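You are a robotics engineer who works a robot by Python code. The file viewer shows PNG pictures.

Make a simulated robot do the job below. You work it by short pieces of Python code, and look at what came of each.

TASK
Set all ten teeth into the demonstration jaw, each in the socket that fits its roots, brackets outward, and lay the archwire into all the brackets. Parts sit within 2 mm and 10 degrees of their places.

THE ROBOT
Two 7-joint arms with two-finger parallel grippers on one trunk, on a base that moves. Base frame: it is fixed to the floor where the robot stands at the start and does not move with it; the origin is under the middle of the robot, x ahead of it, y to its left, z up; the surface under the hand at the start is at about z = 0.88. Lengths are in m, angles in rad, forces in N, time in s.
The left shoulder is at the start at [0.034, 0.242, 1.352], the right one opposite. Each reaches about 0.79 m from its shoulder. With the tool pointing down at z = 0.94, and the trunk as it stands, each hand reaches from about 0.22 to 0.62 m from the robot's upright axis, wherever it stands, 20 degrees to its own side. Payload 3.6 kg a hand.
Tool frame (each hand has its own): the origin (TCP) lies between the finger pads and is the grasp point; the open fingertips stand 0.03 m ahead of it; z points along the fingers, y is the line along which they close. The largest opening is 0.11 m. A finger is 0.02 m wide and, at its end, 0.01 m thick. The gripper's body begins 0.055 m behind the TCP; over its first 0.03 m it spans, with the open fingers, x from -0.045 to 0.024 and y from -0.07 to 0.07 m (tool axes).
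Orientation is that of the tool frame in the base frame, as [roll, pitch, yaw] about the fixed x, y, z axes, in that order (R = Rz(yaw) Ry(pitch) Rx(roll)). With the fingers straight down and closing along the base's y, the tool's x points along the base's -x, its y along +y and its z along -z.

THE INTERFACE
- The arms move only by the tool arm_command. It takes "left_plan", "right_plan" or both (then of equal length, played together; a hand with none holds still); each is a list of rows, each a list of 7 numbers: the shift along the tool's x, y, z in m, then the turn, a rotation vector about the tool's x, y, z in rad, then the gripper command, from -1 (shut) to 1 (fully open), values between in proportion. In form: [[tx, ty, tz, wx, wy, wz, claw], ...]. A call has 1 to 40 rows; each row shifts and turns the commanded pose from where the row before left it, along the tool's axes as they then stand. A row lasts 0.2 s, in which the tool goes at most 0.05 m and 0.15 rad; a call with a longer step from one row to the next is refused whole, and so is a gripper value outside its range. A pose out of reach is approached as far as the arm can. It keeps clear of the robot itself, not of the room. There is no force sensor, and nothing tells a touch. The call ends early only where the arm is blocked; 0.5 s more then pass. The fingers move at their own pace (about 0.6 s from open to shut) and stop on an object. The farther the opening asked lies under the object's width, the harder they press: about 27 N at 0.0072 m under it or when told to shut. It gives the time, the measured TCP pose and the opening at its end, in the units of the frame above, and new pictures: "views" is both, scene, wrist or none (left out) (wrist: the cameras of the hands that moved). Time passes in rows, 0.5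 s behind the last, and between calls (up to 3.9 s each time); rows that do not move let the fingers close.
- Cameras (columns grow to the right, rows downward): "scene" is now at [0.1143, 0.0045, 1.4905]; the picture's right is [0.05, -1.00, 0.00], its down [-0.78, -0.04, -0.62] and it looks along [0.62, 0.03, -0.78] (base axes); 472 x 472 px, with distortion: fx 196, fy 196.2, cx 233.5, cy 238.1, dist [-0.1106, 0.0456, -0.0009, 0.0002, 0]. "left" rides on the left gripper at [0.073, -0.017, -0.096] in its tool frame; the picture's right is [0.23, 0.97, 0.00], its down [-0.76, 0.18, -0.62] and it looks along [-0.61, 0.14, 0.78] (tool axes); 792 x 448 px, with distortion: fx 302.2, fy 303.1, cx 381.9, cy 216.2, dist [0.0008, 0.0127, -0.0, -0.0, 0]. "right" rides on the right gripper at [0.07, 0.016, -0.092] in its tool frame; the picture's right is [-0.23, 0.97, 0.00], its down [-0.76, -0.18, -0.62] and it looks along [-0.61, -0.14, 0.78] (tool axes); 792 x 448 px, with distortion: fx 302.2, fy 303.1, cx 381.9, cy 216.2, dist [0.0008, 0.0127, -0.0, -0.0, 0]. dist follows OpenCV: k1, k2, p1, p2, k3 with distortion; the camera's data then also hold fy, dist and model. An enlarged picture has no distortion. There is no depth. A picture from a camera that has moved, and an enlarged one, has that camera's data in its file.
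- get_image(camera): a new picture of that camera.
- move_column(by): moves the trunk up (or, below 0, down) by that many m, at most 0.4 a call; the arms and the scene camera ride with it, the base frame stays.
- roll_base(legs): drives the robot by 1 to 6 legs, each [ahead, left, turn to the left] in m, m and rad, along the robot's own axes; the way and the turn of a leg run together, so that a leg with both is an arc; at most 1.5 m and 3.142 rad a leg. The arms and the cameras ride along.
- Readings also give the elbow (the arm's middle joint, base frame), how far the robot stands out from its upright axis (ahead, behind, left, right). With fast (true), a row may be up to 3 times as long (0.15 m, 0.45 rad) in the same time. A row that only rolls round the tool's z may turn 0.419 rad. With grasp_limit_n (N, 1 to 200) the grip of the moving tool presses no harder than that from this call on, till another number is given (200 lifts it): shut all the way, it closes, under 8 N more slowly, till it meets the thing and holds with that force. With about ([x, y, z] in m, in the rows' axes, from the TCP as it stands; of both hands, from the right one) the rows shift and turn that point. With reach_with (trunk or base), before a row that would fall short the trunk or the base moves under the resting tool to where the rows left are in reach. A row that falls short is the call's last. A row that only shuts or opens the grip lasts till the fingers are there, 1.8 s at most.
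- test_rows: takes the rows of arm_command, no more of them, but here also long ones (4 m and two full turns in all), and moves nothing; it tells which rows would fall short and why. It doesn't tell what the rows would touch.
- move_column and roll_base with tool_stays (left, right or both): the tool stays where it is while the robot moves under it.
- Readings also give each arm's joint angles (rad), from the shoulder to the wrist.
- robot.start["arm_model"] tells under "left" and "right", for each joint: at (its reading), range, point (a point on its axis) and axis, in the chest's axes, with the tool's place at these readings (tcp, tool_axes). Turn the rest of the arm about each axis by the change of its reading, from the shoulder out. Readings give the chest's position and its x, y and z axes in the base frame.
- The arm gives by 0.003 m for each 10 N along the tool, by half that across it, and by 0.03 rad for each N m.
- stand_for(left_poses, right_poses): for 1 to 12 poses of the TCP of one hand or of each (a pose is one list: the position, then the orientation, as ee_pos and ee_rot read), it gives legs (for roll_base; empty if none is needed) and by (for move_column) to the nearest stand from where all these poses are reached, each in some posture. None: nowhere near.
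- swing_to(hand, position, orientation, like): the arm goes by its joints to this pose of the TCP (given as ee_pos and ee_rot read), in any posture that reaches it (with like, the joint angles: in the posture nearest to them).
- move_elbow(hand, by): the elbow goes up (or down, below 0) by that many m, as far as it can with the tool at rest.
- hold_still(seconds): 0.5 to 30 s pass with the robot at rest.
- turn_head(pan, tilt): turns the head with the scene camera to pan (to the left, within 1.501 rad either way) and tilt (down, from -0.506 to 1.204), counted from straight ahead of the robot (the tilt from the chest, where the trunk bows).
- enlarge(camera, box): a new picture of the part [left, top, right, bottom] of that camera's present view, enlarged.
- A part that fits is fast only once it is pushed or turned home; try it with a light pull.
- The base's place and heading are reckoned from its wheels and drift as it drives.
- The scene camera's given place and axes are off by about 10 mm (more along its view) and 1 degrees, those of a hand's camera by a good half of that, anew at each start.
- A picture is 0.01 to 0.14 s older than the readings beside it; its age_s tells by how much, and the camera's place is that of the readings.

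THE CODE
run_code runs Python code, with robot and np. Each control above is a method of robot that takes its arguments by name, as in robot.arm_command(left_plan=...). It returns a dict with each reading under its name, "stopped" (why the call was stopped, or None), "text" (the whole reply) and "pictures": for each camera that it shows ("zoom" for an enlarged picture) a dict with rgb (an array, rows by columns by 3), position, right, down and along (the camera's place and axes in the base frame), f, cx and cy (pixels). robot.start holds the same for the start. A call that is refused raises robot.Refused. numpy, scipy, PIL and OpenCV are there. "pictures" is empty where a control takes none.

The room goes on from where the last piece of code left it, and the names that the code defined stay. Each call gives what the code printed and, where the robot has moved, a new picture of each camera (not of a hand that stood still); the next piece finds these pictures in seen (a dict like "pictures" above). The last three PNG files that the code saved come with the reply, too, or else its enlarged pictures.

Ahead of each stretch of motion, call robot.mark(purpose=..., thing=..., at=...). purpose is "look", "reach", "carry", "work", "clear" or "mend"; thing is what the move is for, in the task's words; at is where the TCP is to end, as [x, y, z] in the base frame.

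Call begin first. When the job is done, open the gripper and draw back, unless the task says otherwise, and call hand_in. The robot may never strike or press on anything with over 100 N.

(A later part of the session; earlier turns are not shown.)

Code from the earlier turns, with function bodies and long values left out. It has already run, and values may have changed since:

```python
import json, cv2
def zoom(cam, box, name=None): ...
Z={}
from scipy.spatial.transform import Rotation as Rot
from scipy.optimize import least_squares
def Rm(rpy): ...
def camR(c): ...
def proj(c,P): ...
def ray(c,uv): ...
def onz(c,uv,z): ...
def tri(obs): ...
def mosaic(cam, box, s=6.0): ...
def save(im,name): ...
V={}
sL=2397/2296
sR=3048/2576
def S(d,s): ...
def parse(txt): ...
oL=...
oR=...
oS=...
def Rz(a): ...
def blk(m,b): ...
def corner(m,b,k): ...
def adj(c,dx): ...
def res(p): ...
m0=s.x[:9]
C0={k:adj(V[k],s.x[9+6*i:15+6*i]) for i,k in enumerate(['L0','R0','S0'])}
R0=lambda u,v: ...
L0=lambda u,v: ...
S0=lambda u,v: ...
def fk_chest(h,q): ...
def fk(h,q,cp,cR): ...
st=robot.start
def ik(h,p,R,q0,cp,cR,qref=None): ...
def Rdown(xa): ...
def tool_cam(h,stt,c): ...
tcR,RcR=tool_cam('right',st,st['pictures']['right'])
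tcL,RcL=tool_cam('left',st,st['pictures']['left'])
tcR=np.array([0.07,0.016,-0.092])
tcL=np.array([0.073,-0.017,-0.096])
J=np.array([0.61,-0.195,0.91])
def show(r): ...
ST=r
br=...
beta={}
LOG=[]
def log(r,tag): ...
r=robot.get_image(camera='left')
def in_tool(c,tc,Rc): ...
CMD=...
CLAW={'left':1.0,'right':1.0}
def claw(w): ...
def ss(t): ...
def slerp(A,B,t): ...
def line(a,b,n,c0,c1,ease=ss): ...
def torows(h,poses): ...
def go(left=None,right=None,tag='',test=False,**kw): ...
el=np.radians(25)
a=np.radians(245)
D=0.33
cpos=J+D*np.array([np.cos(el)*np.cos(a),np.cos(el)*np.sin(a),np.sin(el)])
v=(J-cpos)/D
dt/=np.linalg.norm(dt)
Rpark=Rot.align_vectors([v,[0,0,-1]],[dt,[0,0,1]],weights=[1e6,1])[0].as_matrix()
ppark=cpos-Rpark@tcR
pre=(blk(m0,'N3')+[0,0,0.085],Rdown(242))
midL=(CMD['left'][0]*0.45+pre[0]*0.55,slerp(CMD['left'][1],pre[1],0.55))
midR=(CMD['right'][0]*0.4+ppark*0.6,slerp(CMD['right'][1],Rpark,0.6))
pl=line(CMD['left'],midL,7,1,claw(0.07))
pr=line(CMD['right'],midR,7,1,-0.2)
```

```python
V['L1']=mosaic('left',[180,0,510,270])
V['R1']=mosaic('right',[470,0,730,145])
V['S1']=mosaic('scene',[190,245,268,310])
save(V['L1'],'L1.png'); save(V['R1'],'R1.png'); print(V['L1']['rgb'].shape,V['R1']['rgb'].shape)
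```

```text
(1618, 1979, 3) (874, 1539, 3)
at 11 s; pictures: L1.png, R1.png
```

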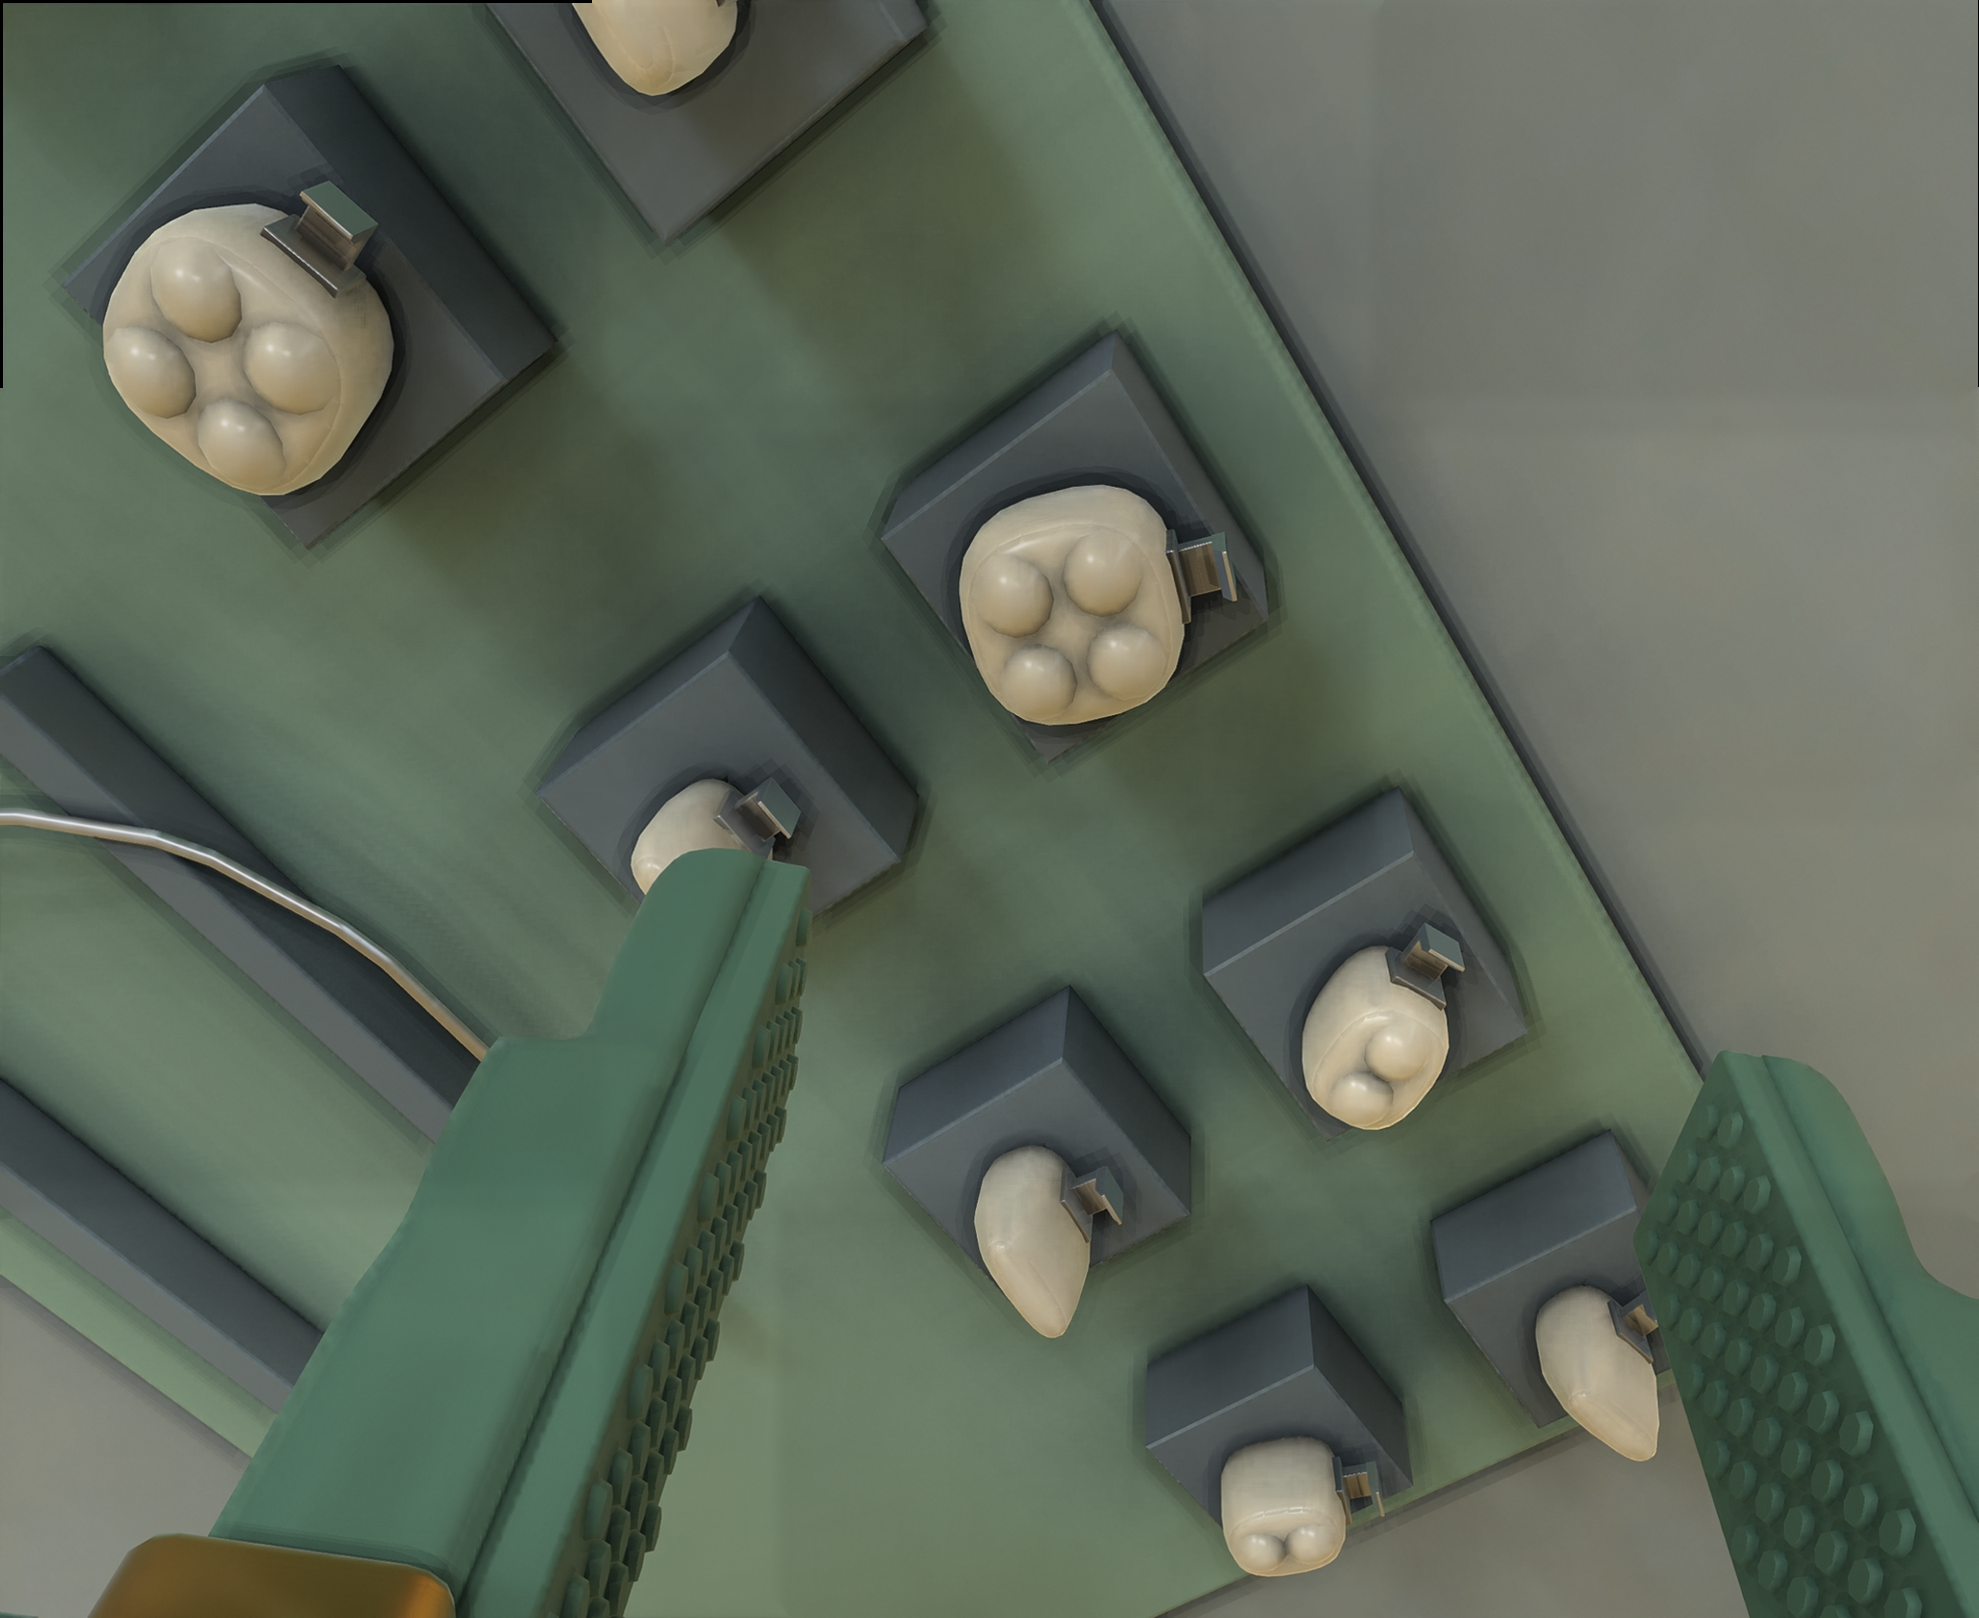

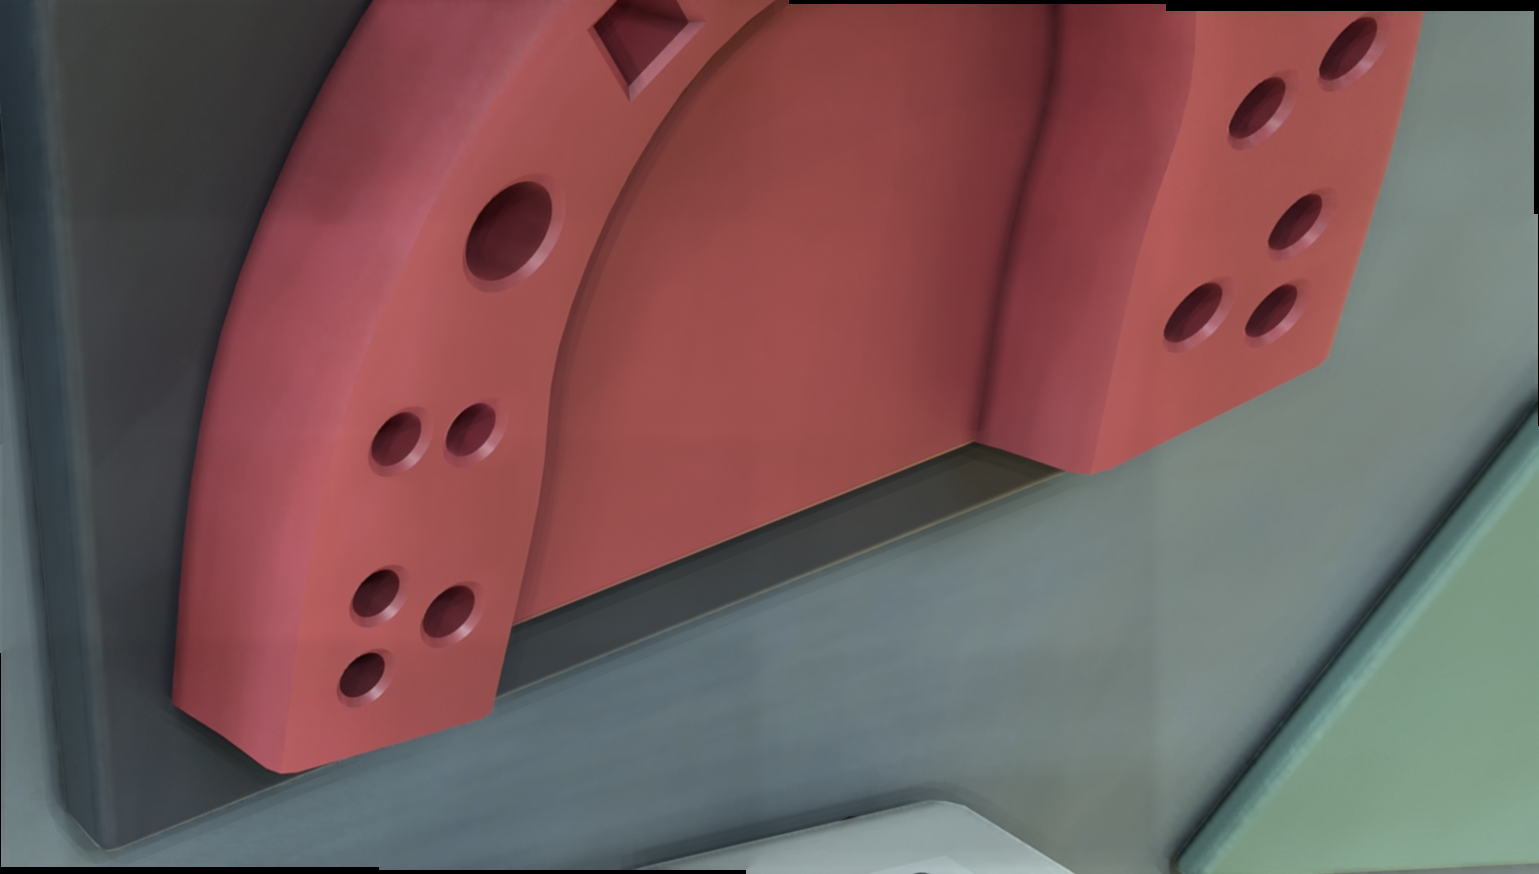

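View /workdir/runs/start0/L1.png

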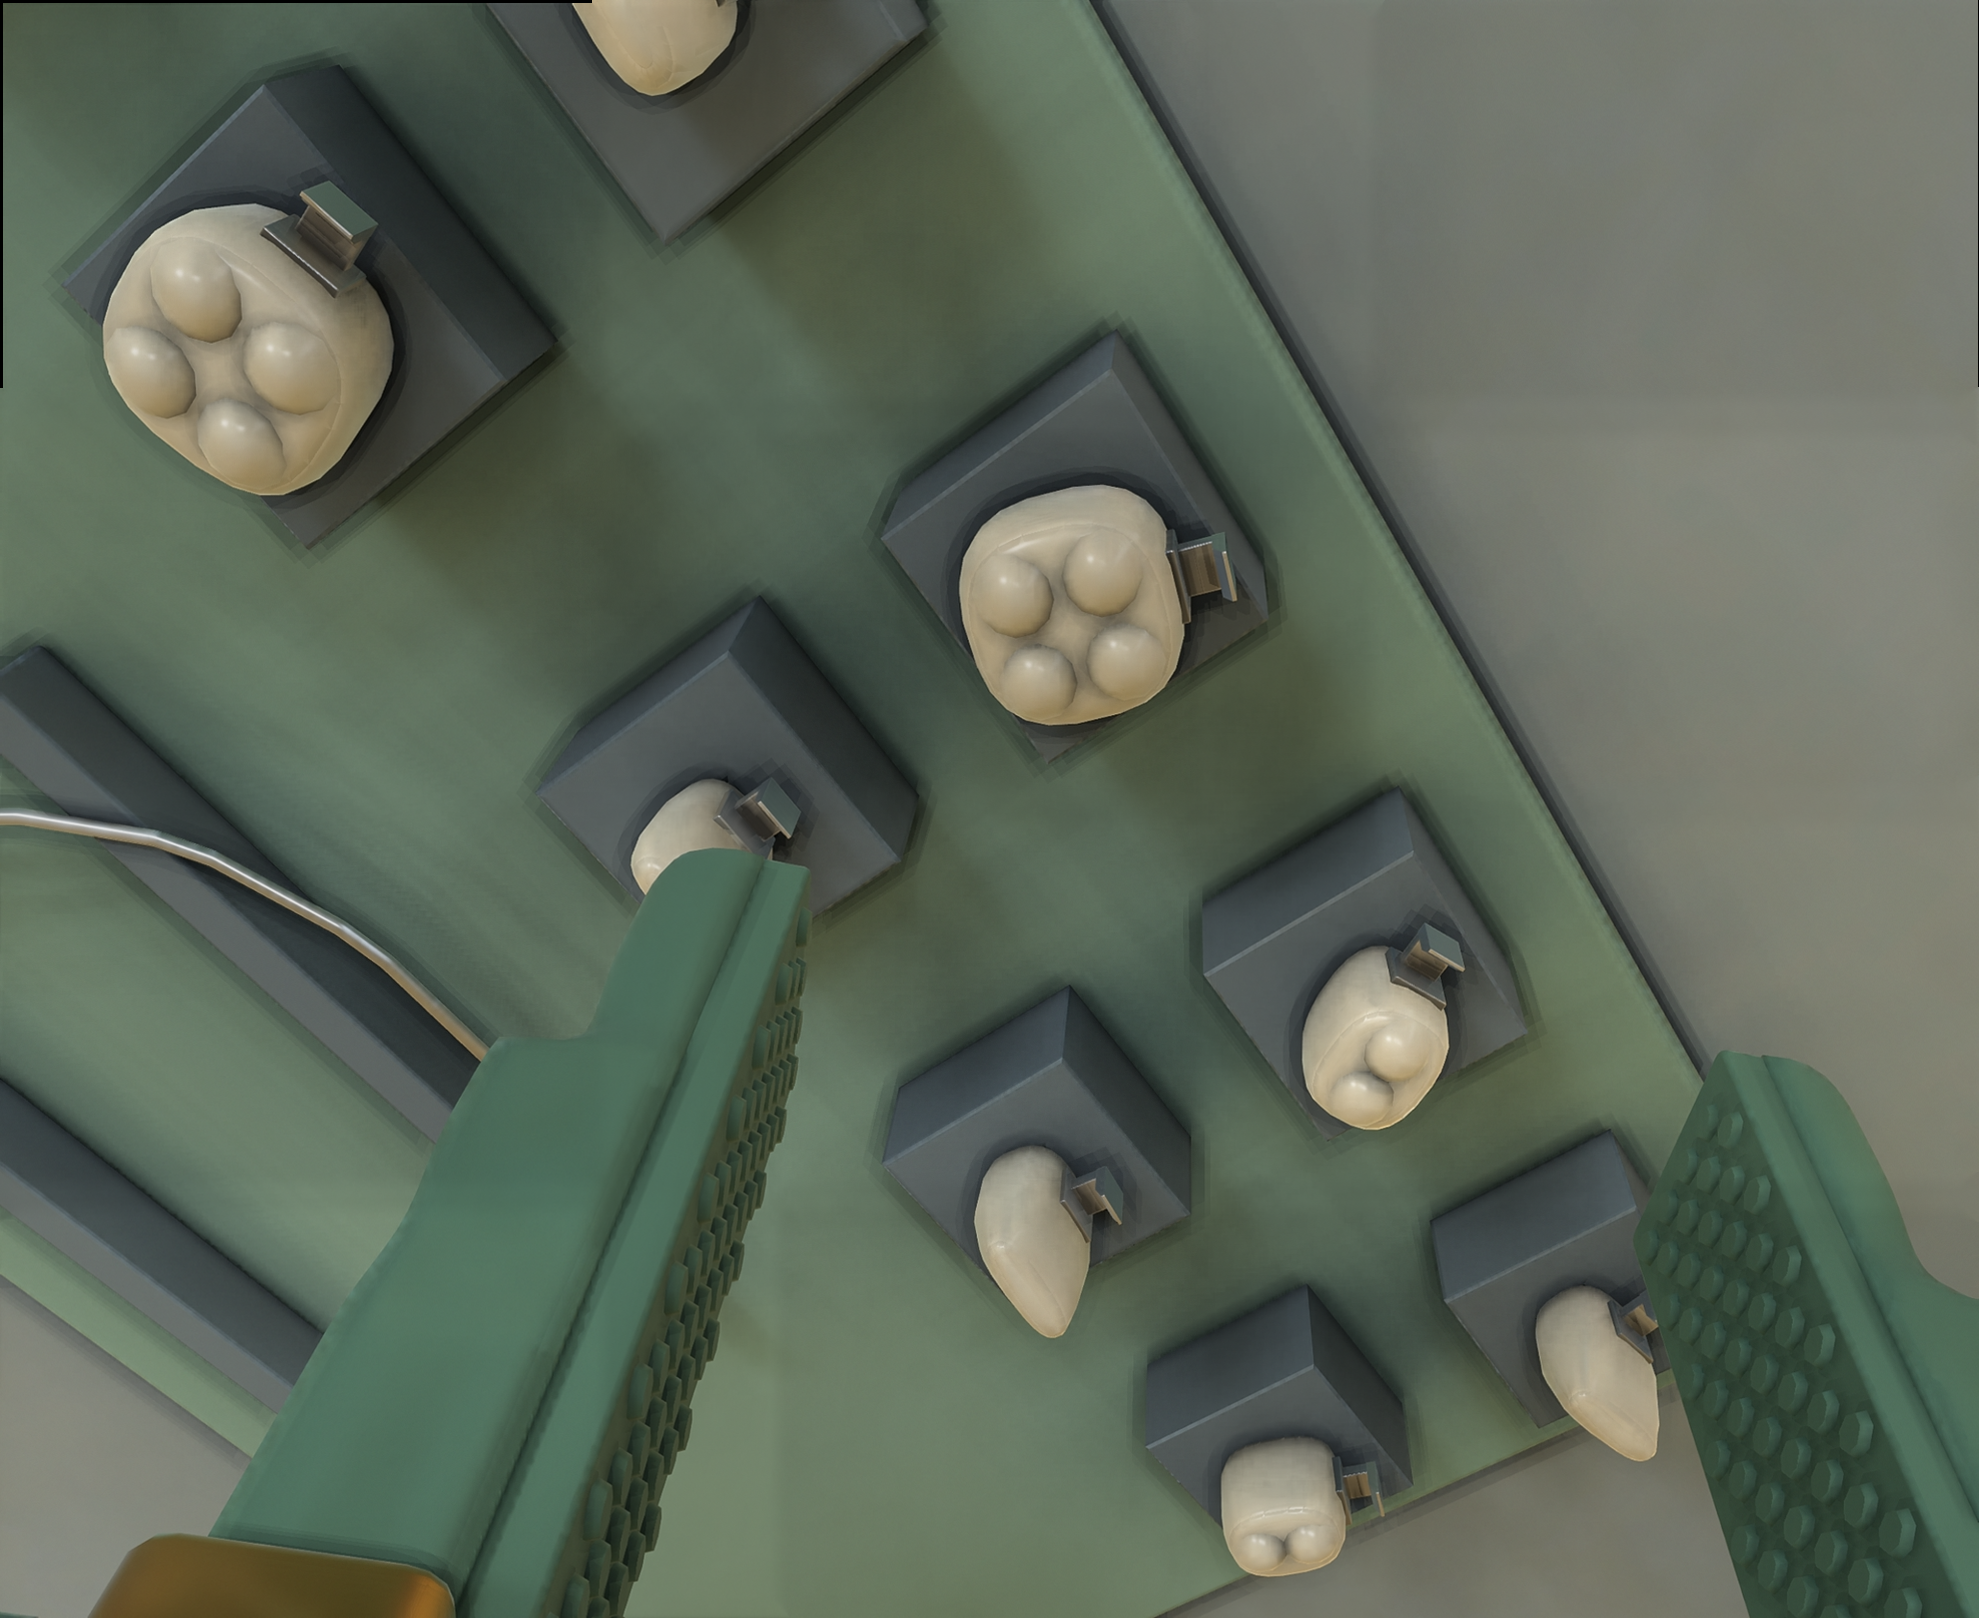

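```python
pre=(blk(m0,'N3')+[0,0,0.078],Rdown(242))
pl=line(CMD['left'],pre,6,CLAW['left'],claw(0.038)); pr=line(CMD['right'],(ppark,Rpark),6,CLAW['right'],-0.9)
robot.mark(purpose='reach',thing='molar tooth',at=[float(x) for x in pre[0]])
e=go(pl,pr,'preN3')
V['L2']=mosaic('left',[230,90,500,290])
V['R2']=mosaic('right',[480,20,792,230])
save(V['L2'],'L2.png'); save(V['R2'],'R2.png'); print(V['L2']['rgb'].shape,V['R2']['rgb'].shape)
```

```text
stopped: None t 12.4 chest [0.2405, -0.2223, 1.2525] q [0.785, 1.525, -0.948, 2.04, 1.911, -1.628, 2.086]
left ee [0.5526, 0.2165, 0.9782] [3.139, -0.003, -2.058] w 0.038 fk-ee [-0.3645  0.4603 -0.6365] cam in tool [ 70.0988 -17.5029 -94.9358] [-0.5688 -0.4492  1.2858]
right ee [0.5675, -0.4395, 0.9753] [2.836, 0.217, -2.971] w 0.0058 fk-ee [-0.083  -0.9889 -1.0266] cam in tool [ 70.7525  15.0109 -92.6904] [-0.4788 -0.6038  1.7256]
left ee-cmd mm [-1.0614 -1.0388 -0.5019] deg [-0.0822  0.2118  0.0851]
right ee-cmd mm [-1.2629 -0.6474  0.8527] deg [-0.0098  0.1943  0.0224]
(1200, 1619, 3) (1261, 1829, 3)
at 12 s; pictures: scene, right, left, L2.png, R2.png
```

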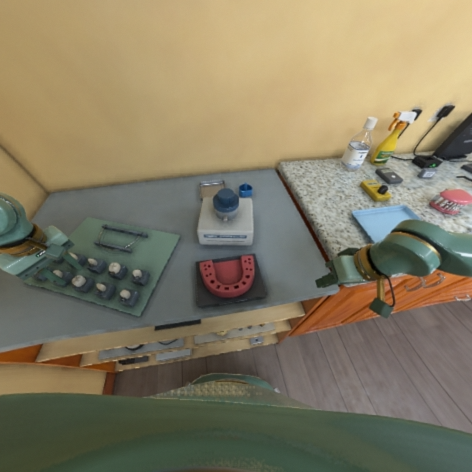

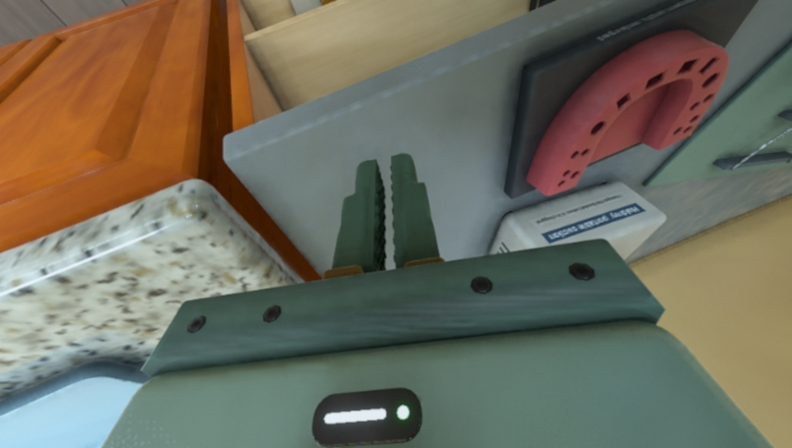

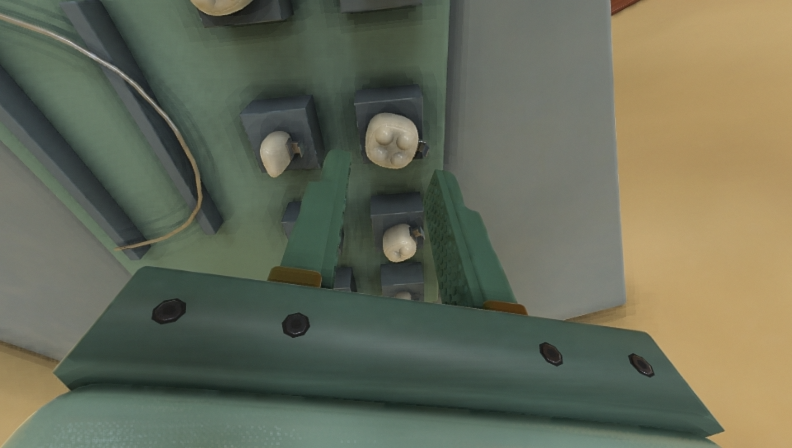

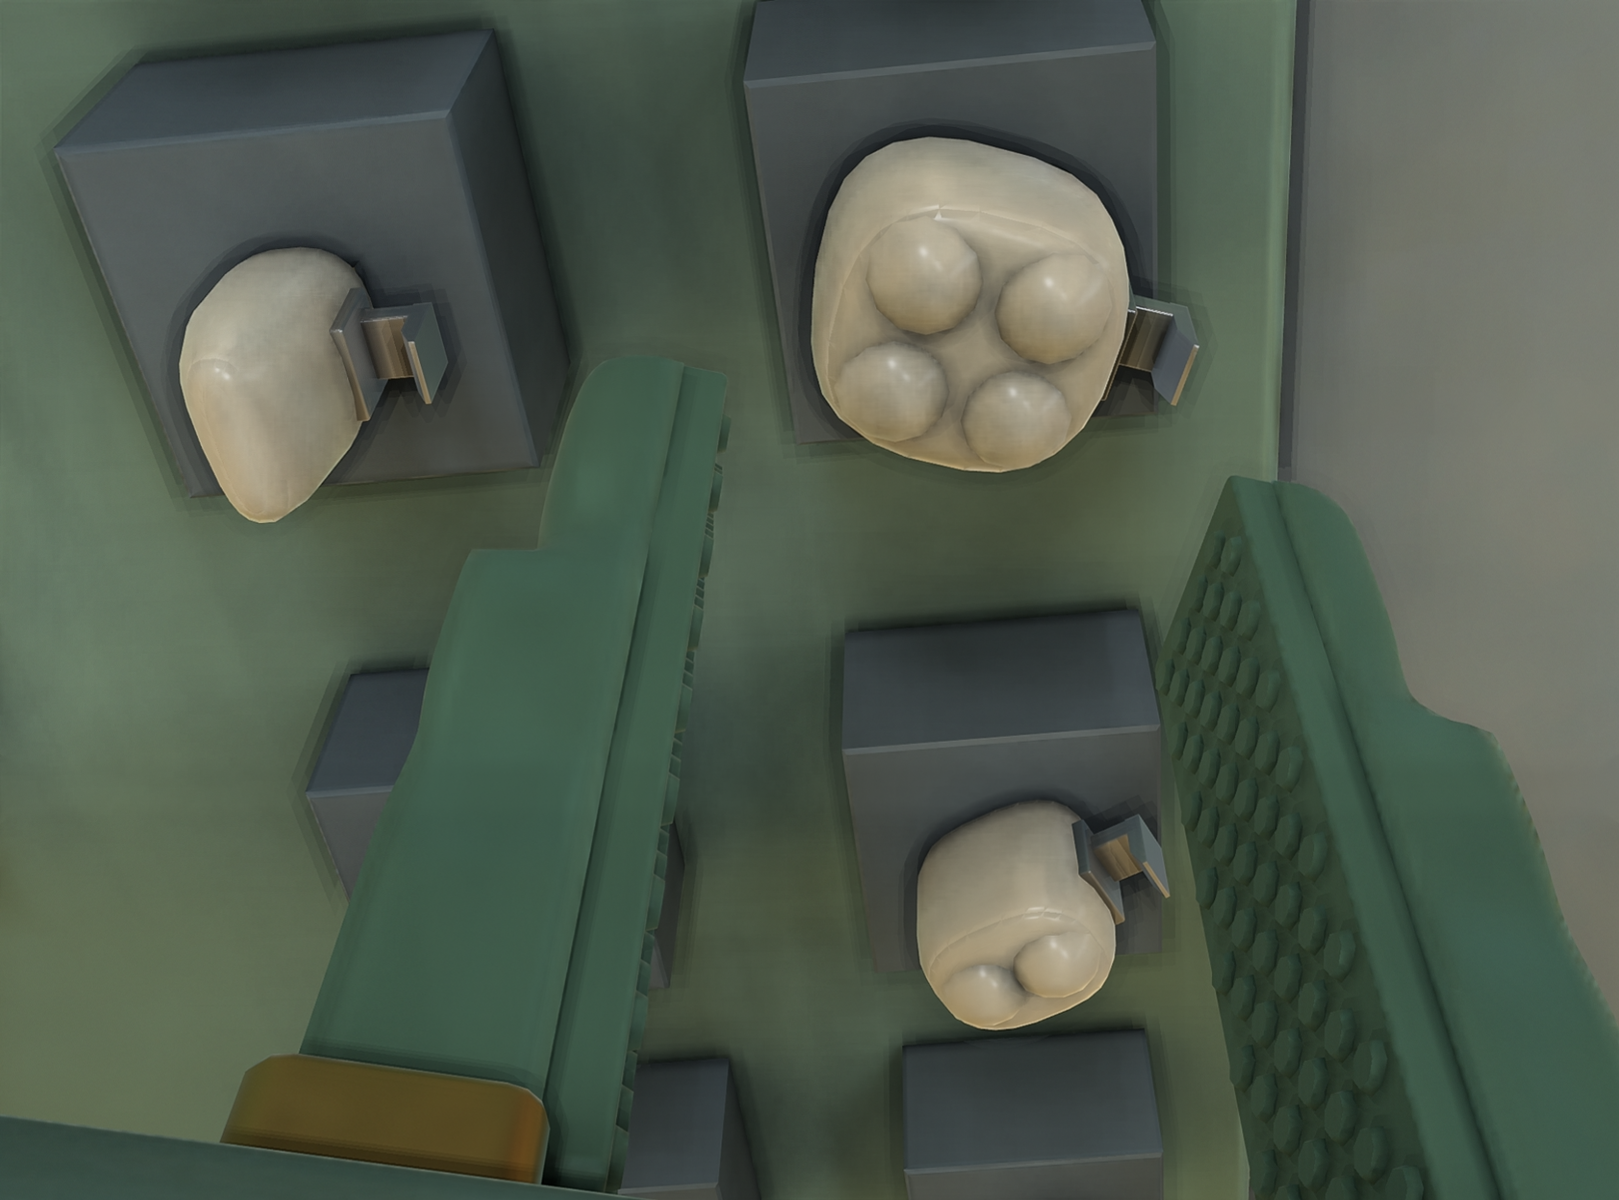

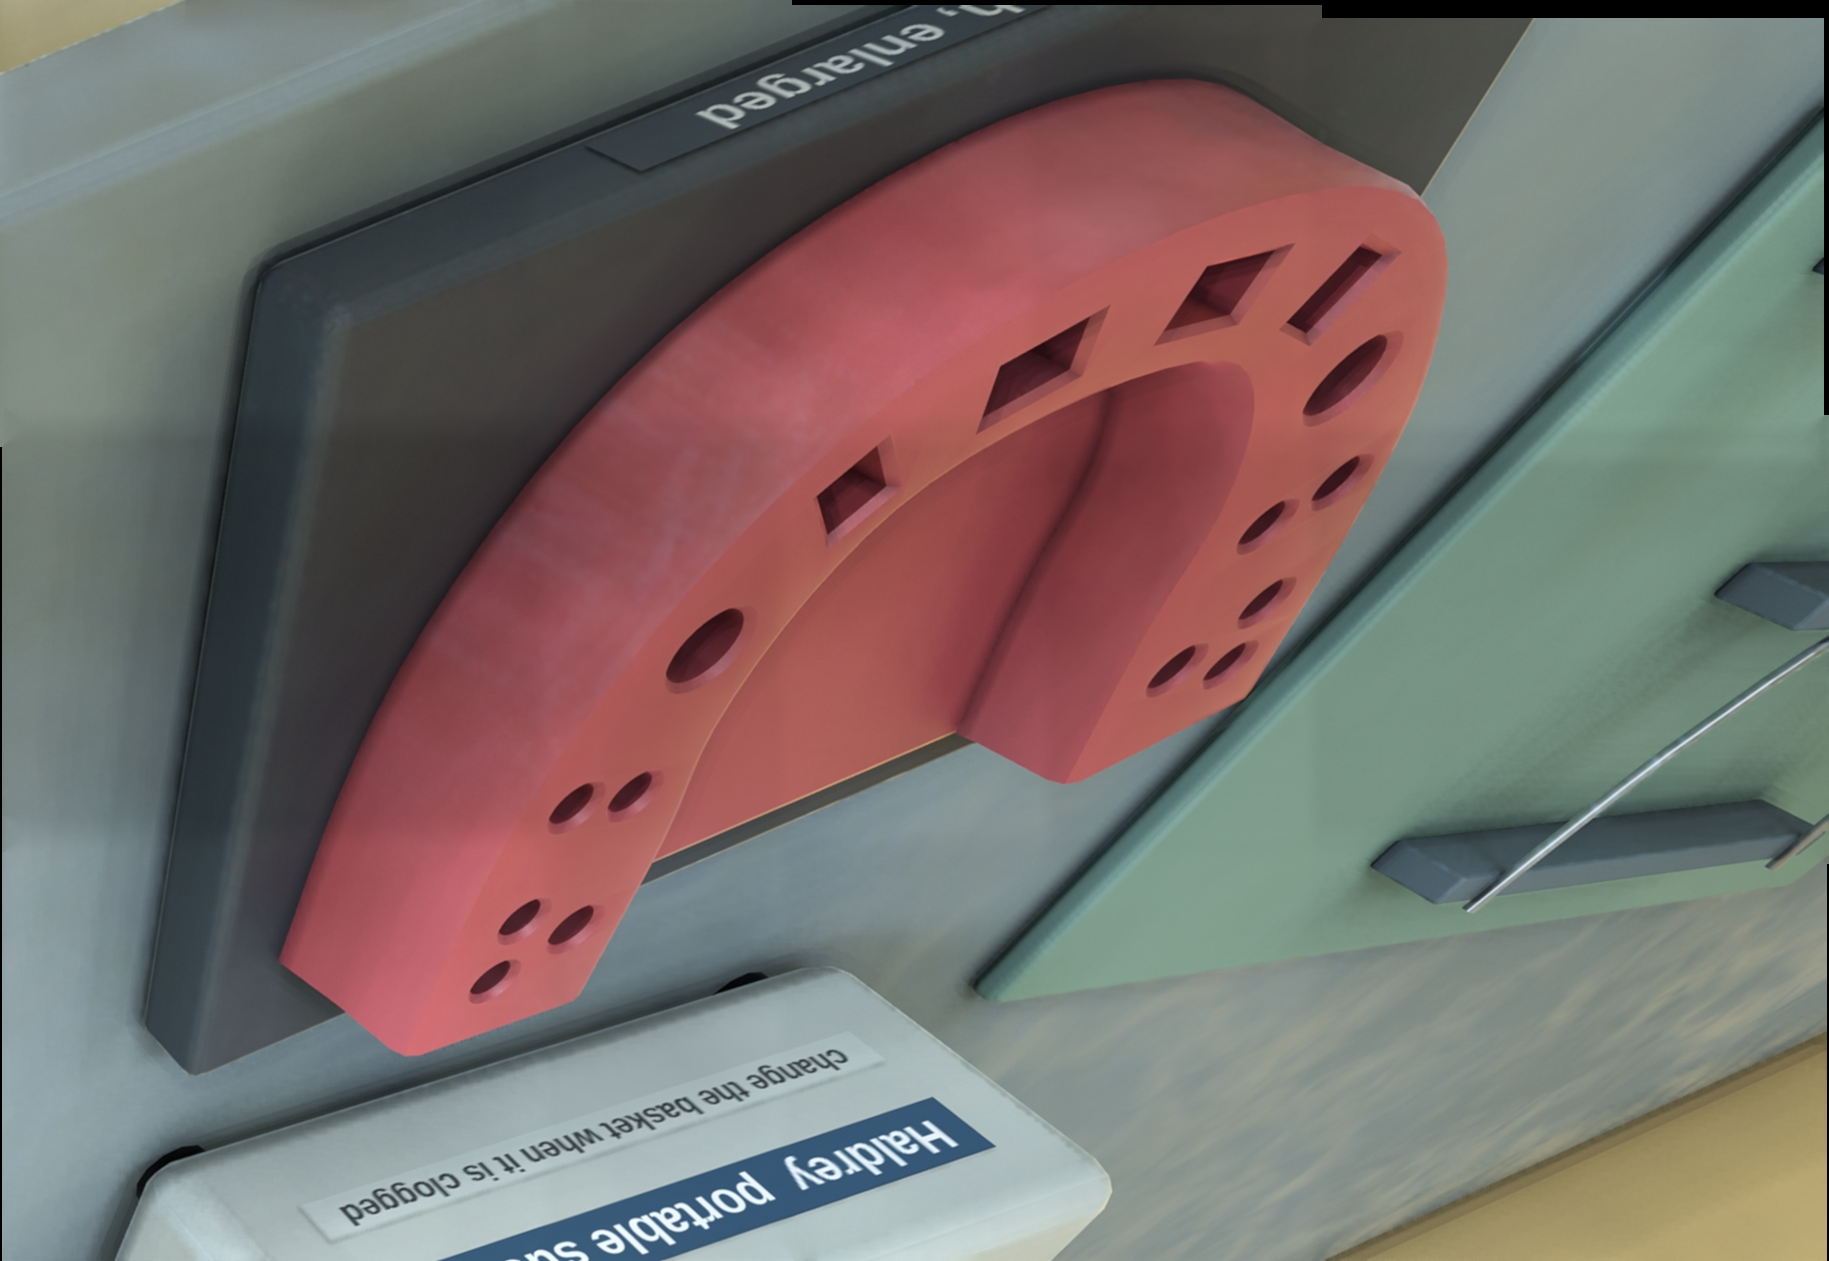

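```python
oL1=S(parse('''F4 tnr,267,88 tnl,503,384 tfr,62,287 tfl,308,548 bnr,340,66 bnl,556,341
N4 tfl,664,246
N3 tnr,1111,373 tfr,880,540 tfl,1047,765 tnl,1270,617 bnr,1118,330
F3 tnr,729,656 tfr,537,793 tnl,899,862 bnr,761,596 bnl,918,797
N2 tnr,1413,852 tfr,1205,974 tnl,1528,1030 tfl,1330,1141 bnr,1397,787 bfr,1202,905
F2 tnr,1063,1062 tfr,883,1163 tnl,1191,1213 bnr,1071,985 bnl,1190,1137 bfr,899,1087
F1 tnr,1312,1365 tfr,1146,1447 tnl,1413,1484 bnr,1309,1286 bfr,1147,1362
N1 tnr,1636,1207 tfr,1446,1300 tfl,1538,1426 bnr,1612,1130 bfr,1430,1222'''),1)
oL2=S(parse('''F3 tfr,56,149 tnr,448,113 tnl,541,467 tfl,191,498 bfr,140,63 bnr,494,29
N3 tfr,744,83 tnr,1155,45 tfl,797,443
N2 tfr,842,751 tnr,1160,727 tfl,875,971 tnl,1163,951 bfr,845,632 bnr,1139,610
F2 tfr,306,794 bfr,350,673 tnl,668,986
N1 bfr,903,1046 bnr,1145,1032 tfr,905,1170 tnr,1163,1154'''),1)
fing={'L0':(0.1098,S({(1,-1):(622,781),(-1,-1):(624,998),(1,1):(1984,1050),(-1,1):(1884,1225)},sL)),
      'L1':(0.0701,S({(1,-1):(810,868),(1,1):(1722,1050),(-1,1):(1633,1243)},1)),
      'L2':(0.038,S({(1,-1):(729,375),(1,1):(1230,476),(-1,1):(1155,672)},1))}
def reading(e,h='left'):
    p,R,_=fk(h,e[h+'_joint angles'],np.array(e['chest position']),np.array(e['chest axes']).T)
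    return (p+np.array(e[h+'_ee_pos']))/2, slerp(R,Rm(e[h+'_ee_rot']),0.5)
def setcam(c,p,R):
    o=dict(c); o.update(position=np.array(p),right=R[:,0],down=R[:,1],along=R[:,2]); return o
def rv(x): return Rot.from_rotvec(x).as_matrix()
RcL=Rot.from_rotvec([-0.5674,-0.4503,1.287]).as_matrix(); tcL=np.array([0.0711,-0.0158,-0.0948])
RD={'L0':reading(st),'L1':reading(LOG[1]),'L2':reading(LOG[2])}
def unpack(p):
    m=p[:9]; he=(tcL+p[9:12],rv(p[12:15])@RcL); T={}
    for i,k in enumerate(['L0','L1','L2']):
        d=p[15+6*i:21+6*i]; T[k]=(RD[k][0]+d[:3],rv(d[3:])@RD[k][1])
    return m,he,T
def res(p,wf=1):
    m,he,T=unpack(p); out=[p[9:12]/.006,p[12:15]/.01]
    for i,(k,o) in enumerate([('L0',oL),('L1',oL1),('L2',oL2)]):
        c=setcam(V[k],T[k][0]+T[k][1]@he[0],T[k][1]@he[1]); d=p[15+6*i:21+6*i]
        out.append(((proj(c,[corner(m,*kk) for kk in o])-np.array(list(o.values())))/1.5).ravel())
        out+=[d[:3]/(np.array([.004,.004,.0006]) if k=='L0' else .0005),d[3:]/(np.array([.002,.002,.006]) if k=='L0' else .002)]
        w,f=fing[k]; c=setcam(V[k],*he)
        out.append(wf*((proj(c,[(a*(0.01+p[46]),b*(w/2+p[45]),0.03) for a,b in f])-np.array(list(f.values())))/2).ravel())
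    for i,(k,o) in enumerate([('R0',oR),('S0',oS)]):
        c=adj(V[k],p[33+6*i:39+6*i]); out.append(((proj(c,[corner(m,*kk) for kk in o])-np.array(list(o.values())))/1.5).ravel())
    out.append([p[45]/.0005,p[46]/.0005])
    return np.concatenate(out)
for wf in [0,1]:
    s=least_squares(res,np.r_[m0,np.zeros(38)],x_scale=0.01,args=(wf,)); print('m',s.x[:9],'\nhe',s.x[9:15]*1e3,'\n',s.x[15:45].reshape(5,6)*1e3,s.x[45:]*1e3,np.sqrt(np.mean(s.fun**2)),np.abs(s.fun).max())
    print('sd he',np.sqrt(np.diag(np.linalg.inv(s.jac.T@s.jac)))[9:15]*1e3)
m1,HE,T=unpack(s.x)
C={k:setcam(V[k],T[k][0]+T[k][1]@HE[0],T[k][1]@HE[1]) for k in T}; C['R0']=adj(V['R0'],s.x[33:39]); C['S0']=adj(V['S0'],s.x[39:45])
for k in fing:
    w,f=fing[k]; print(k,proj(setcam(V[k],*HE),[(a*(0.01+s.x[46]),b*(w/2+s.x[45]),0.03) for a,b in f])-np.array(list(f.values())))
```

```text
m [ 0.5493  0.2099  0.9129 -0.1674  0.0618  0.0748  0.0357  0.0357  0.0227] 
he [ 3.0399 -6.1889  0.0581 -7.6646 -5.8247  1.7811] 
 [[  2.4084  -1.2116   0.1281   0.6528   0.0993  -1.1773]
 [ -0.1813  -0.021   -0.23     1.0152   0.2467  -0.1026]
 [  0.1437   0.0399   0.141   -0.59    -1.1131   0.2031]
 [ -4.9216  -0.7065  17.7965  -8.6827  -6.0976   8.4814]
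 [  5.8505 -26.9621  -8.3064  19.1968 -12.2996  19.393 ]] [0. 0.] 0.8888539624472251 3.555090469035766
sd he [1.5832 1.7615 5.9997 1.4523 1.5633 9.8245]
m [ 0.549   0.2104  0.9115 -0.174   0.0618  0.0748  0.0357  0.0357  0.0227] 
he [ 2.8974 -5.2086  1.5716 -8.0982 -5.7284  8.2821] 
 [[  2.0425  -1.0631   0.0921   0.3374   0.106   -1.178 ]
 [ -0.2581  -0.0358  -0.2289   0.8441   0.205   -0.104 ]
 [  0.2262   0.0524   0.165   -0.6472  -1.3995   0.1905]
 [ -7.2123   0.9041  16.1722  -8.6691  -6.0639   1.9627]
 [  4.2229 -23.5853  -9.9722  19.1903 -12.3294  12.8821]] [ 0.6816 -0.3073] 0.897251846481725 3.5558252721098143
sd he [0.3154 0.2659 0.4163 1.3739 1.5469 1.4804]
L0 [[ 0.3938 -1.3356]
 [ 0.6029  0.4707]
 [ 0.7068  0.4971]
 [ 0.2817  1.9369]]
L1 [[ 0.1807  0.9423]
 [ 0.1552  0.1962]
 [ 0.1331 -1.9026]]
L2 [[-0.8697  0.5165]
 [-0.6516 -0.867 ]
 [-0.8981 -0.3649]]
at 12 s; pictures: none, as the robot has not moved
```

```python
def res2(p):
    fs={'L':p[47],'R':p[48],'S':p[49]}; old={k:V[k]['f'] for k in ['L0','L1','L2','R0','S0']}
    for k in old: V[k]['f']=old[k]*(1+fs[k[0]])
    o=res(p[:47])
    for k in old: V[k]['f']=old[k]
    return np.r_[o,p[47:]/0.02]
s2=least_squares(res2,np.r_[s.x,0,0,0],x_scale=0.01); print(s2.x[:9],s2.x[9:15]*1e3,s2.x[47:],np.sqrt(np.diag(np.linalg.inv(s2.jac.T@s2.jac)))[47:],s.cost,s2.cost)
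def crop(c,P,half=0.022,n=520):
    # look-at crop around P with up = world up; returns a pinhole camera dict
    a=P-c['position']; D=np.linalg.norm(a); a=a/D; r=np.cross(a,[0,0,1.]); r/=np.linalg.norm(r); d=np.cross(a,r)
    R=np.c_[r,d,a]; f=n/2*D/half; K=np.array([[f,0,(n-1)/2],[0,f,(n-1)/2],[0,0,1]])
    Kc=np.array([[c['f'],0,c['cx']],[0,c['f'],c['cy']],[0,0,1]])
    H=Kc@camR(c).T@R@np.linalg.inv(K)
    im=cv2.warpPerspective(c['rgb'],H,(n,n),flags=cv2.INTER_CUBIC|cv2.WARP_INVERSE_MAP)
    return dict(rgb=im,position=c['position'],right=r,down=d,along=a,f=f,cx=(n-1)/2,cy=(n-1)/2)
L0=lambda u,v:(C['L0'],(np.array([u,v])+.5)*sL-.5); R0=lambda u,v:(C['R0'],(np.array([u,v])+.5)*sR-.5); L1=lambda u,v:(C['L1'],(u,v)); L2=lambda u,v:(C['L2'],(u,v))
def rep(b,nm,o):
    P,e=tri(o); d=(P-blk(m1,b))*1e3; print(b,nm,d,'r %.1f ang %.1f'%(np.hypot(*d[:2]),np.degrees(np.arctan2(d[1],d[0]))%360),np.array(e)*1e3); return d
a=rep('N3','lip a',[L2(1198,346),L1(1225,547)]); b=rep('N3','lip b',[L2(1176,404),L1(1236,600)])
a=rep('N3','plate a',[L2(1133,311),L1(1169,545),L0(1137,513)]); b=rep('N3','plate b',[L2(1105,399),L1(1186,622),L0(1174,554)])
cs=[rep('N3','cusp',[L2(*u),L1(*v),L0(*w)]) for u,v,w in [((924,277),(1014,597),(1064,610)),((1053,309),(1102,574),(1102,564)),((890,391),(1039,681),(1109,650)),((1015,421),(1122,663),(1152,603))]]
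d=cs[1]+cs[3]-cs[0]-cs[2]; print(np.mean(cs,0),np.degrees(np.arctan2(d[1],d[0])))
a=rep('F3','lip a',[L2(413,342),L1(755,793),L0(1010,822)]); b=rep('F3','lip b',[L2(433,402),L1(792,837),L0(1040,834)])
a=rep('F3','plate a',[L2(333,333),L1(715,818),L0(995,847)]); b=rep('F3','plate b',[L2(358,421),L0(1036,863)])
a=rep('N2','lip a',[L2(1147,862),L1(1427,945),L0(1466,657)]); b=rep('N2','lip b',[L2(1169,896),L1(1464,968),L0(1501,656)])
a=rep('N2','plate a',[L2(1080,873),L1(1390,980),L0(1458,691)]); b=rep('N2','plate b',[L2(1118,922),L1(1443,1008),L0(1505,690)])
rep('N5','tip',[L0(172,240),R0(1333,315)]);rep('F5','tip',[L0(170,610),R0(1267,572)])
ims=[crop(C[k],blk(m1,b)+[0,0,.012],0.02,400)['rgb'] for k,b in [('L1','F2'),('L1','N1'),('L1','F1'),('R0','F2'),('R0','F3'),('S0','F5'),('S0','N5'),('S0','F2')]]
save(np.vstack([np.hstack(ims[:4]),np.hstack(ims[4:])]),'a.png')
```

```text
[ 0.549   0.2104  0.9117 -0.1739  0.0617  0.0747  0.0356  0.0356  0.0227] [ 3.1325 -5.2891  1.3051 -8.2692 -5.8647  8.1423] [ 0.0026  0.0006 -0.0088] [0.0021 0.0039 0.0188] 177.91845359928513 177.03386904188199
N3 lip a [-19.0665   7.1219  13.8236] r 20.4 ang 159.5 [0.2757 0.2757]
N3 lip b [-16.0062  12.4675  13.7281] r 20.3 ang 142.1 [0.0278 0.0278]
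N3 plate a [-14.3865   2.6787  12.6204] r 14.6 ang 169.5 [0.5823 0.3091 0.5304]
N3 plate b [-9.8917 10.1174 14.0781] r 14.1 ang 134.4 [0.1051 0.1328 0.0513]
N3 cusp [ 2.2355 -7.2608 18.6386] r 7.6 ang 287.1 [0.0983 0.0889 0.1837]
N3 cusp [-7.4438 -1.9956 19.34  ] r 7.7 ang 195.0 [0.1029 0.1682 0.2697]
N3 cusp [ 7.5152  1.762  18.9012] r 7.7 ang 13.2 [0.098  0.234  0.1381]
N3 cusp [-1.9183  7.6085 18.3981] r 7.8 ang 104.2 [0.1814 0.4534 0.2873]
[ 0.0971  0.0285 18.8195] 149.82756726494264
F3 lip a [-14.2436  -1.2434  14.6078] r 14.3 ang 185.0 [0.3545 0.783  0.4387]
F3 lip b [-12.9456   5.1946  14.1916] r 13.9 ang 158.1 [0.2126 0.1538 0.3265]
F3 plate a [-7.4447 -3.1636 13.4933] r 8.1 ang 203.0 [0.1458 0.1278 0.1112]
F3 plate b [-5.7584  5.2649 13.5535] r 7.8 ang 137.6 [0.1315 0.1315]
N2 lip a [-16.4067  -7.9953  14.1371] r 18.3 ang 206.0 [0.2203 0.4129 0.2206]
N2 lip b [-17.7591  -1.4987  13.4046] r 17.8 ang 184.8 [0.1012 0.1913 0.1028]
N2 plate a [-9.0578 -7.056  12.7965] r 11.5 ang 217.9 [0.2258 0.2496 0.4234]
N2 plate b [-11.5549   1.4117  13.0099] r 11.6 ang 173.0 [0.0603 0.0745 0.1245]
N5 tip [-0.5525 -1.1759 24.7098] r 1.3 ang 244.8 [0.4755 0.4755]
F5 tip [-0.1788 -1.1977 22.8845] r 1.2 ang 261.5 [0.0044 0.0044]
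at 12 s; pictures: a.png
```

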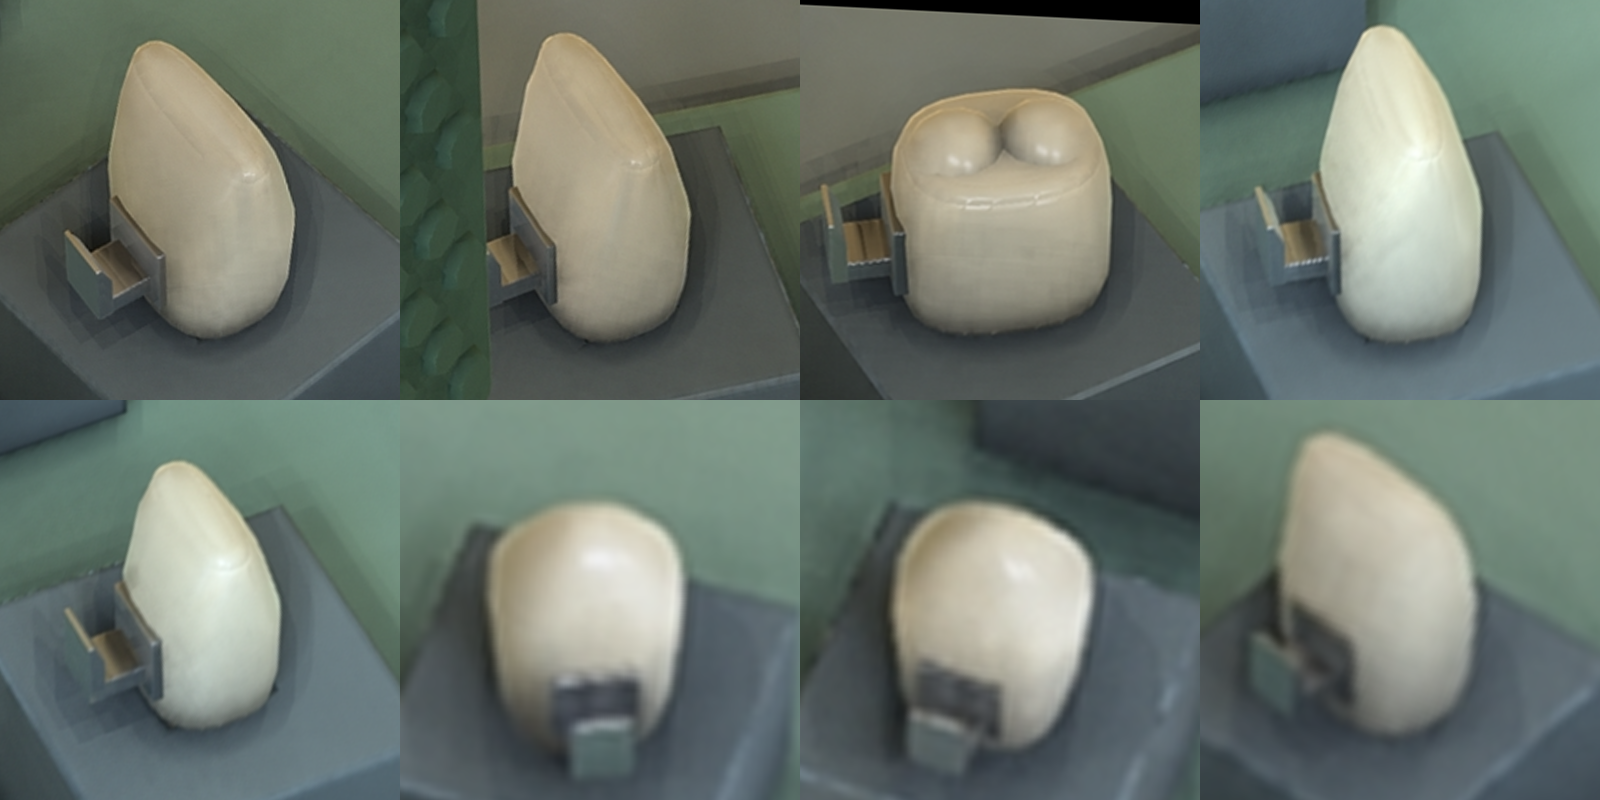

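```python
def offs(true,cmd): return true[0]-cmd[0], true[1]@cmd[1].T
def want(p,R,off): return (np.array(p)-off[0], off[1].T@R)
OFF=offs(T['L2'],CMD['left']); print(OFF[0]*1e3,np.degrees(Rot.from_matrix(OFF[1]).as_rotvec()))
tg=want(blk(m1,'N3')+[0,0,0.0148+0.03],Rdown(240.3),OFF)
print(tg[0]-CMD['left'][0])
a=CMD['left']; n=6; pl=[]
for i in range(1,n+1):
    t=i/n; p=a[0]+(tg[0]-a[0])*np.array([ss(t*1.8),ss(t*1.8),ss(t)]); pl.append((p,slerp(a[1],tg[1],ss(t*1.8)),claw(0.038-0.005*t)))
robot.mark(purpose='reach',thing='molar tooth',at=[float(x) for x in tg[0]])
e=go(pl,None,'atN3')
V['L3']=mosaic('left',[320,150,452,280]); save(V['L3'],'a.png')
```

```text
[-1.0175 -0.7562 -0.6552] [-0.1096  0.161   0.1391]
[-0.0037 -0.0064 -0.0217]
stopped: None t 14.2 chest [0.2404, -0.2222, 1.2525] q [0.747, 1.504, -0.974, 2.044, 1.831, -1.56, 2.054]
left ee [0.5506, 0.2106, 0.9563] [-3.138, 0.0, -2.09] w 0.0332 fk-ee [-0.7893 -0.1563 -0.3888] cam in tool [ 71.7904 -16.6027 -93.941 ] [-0.5674 -0.4497  1.288 ]
right ee [0.5675, -0.4393, 0.9754] [2.836, 0.217, -2.971] w 0.0058 fk-ee [-0.344  -0.7508 -1.1065] cam in tool [ 70.6347  15.0177 -92.7684] [-0.4782 -0.604   1.7257]
left ee-cmd mm [ 0.6001 -0.577  -0.66  ] deg [-0.2118 -0.0176  0.0906]
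at 14 s; pictures: scene, left, a.png
```

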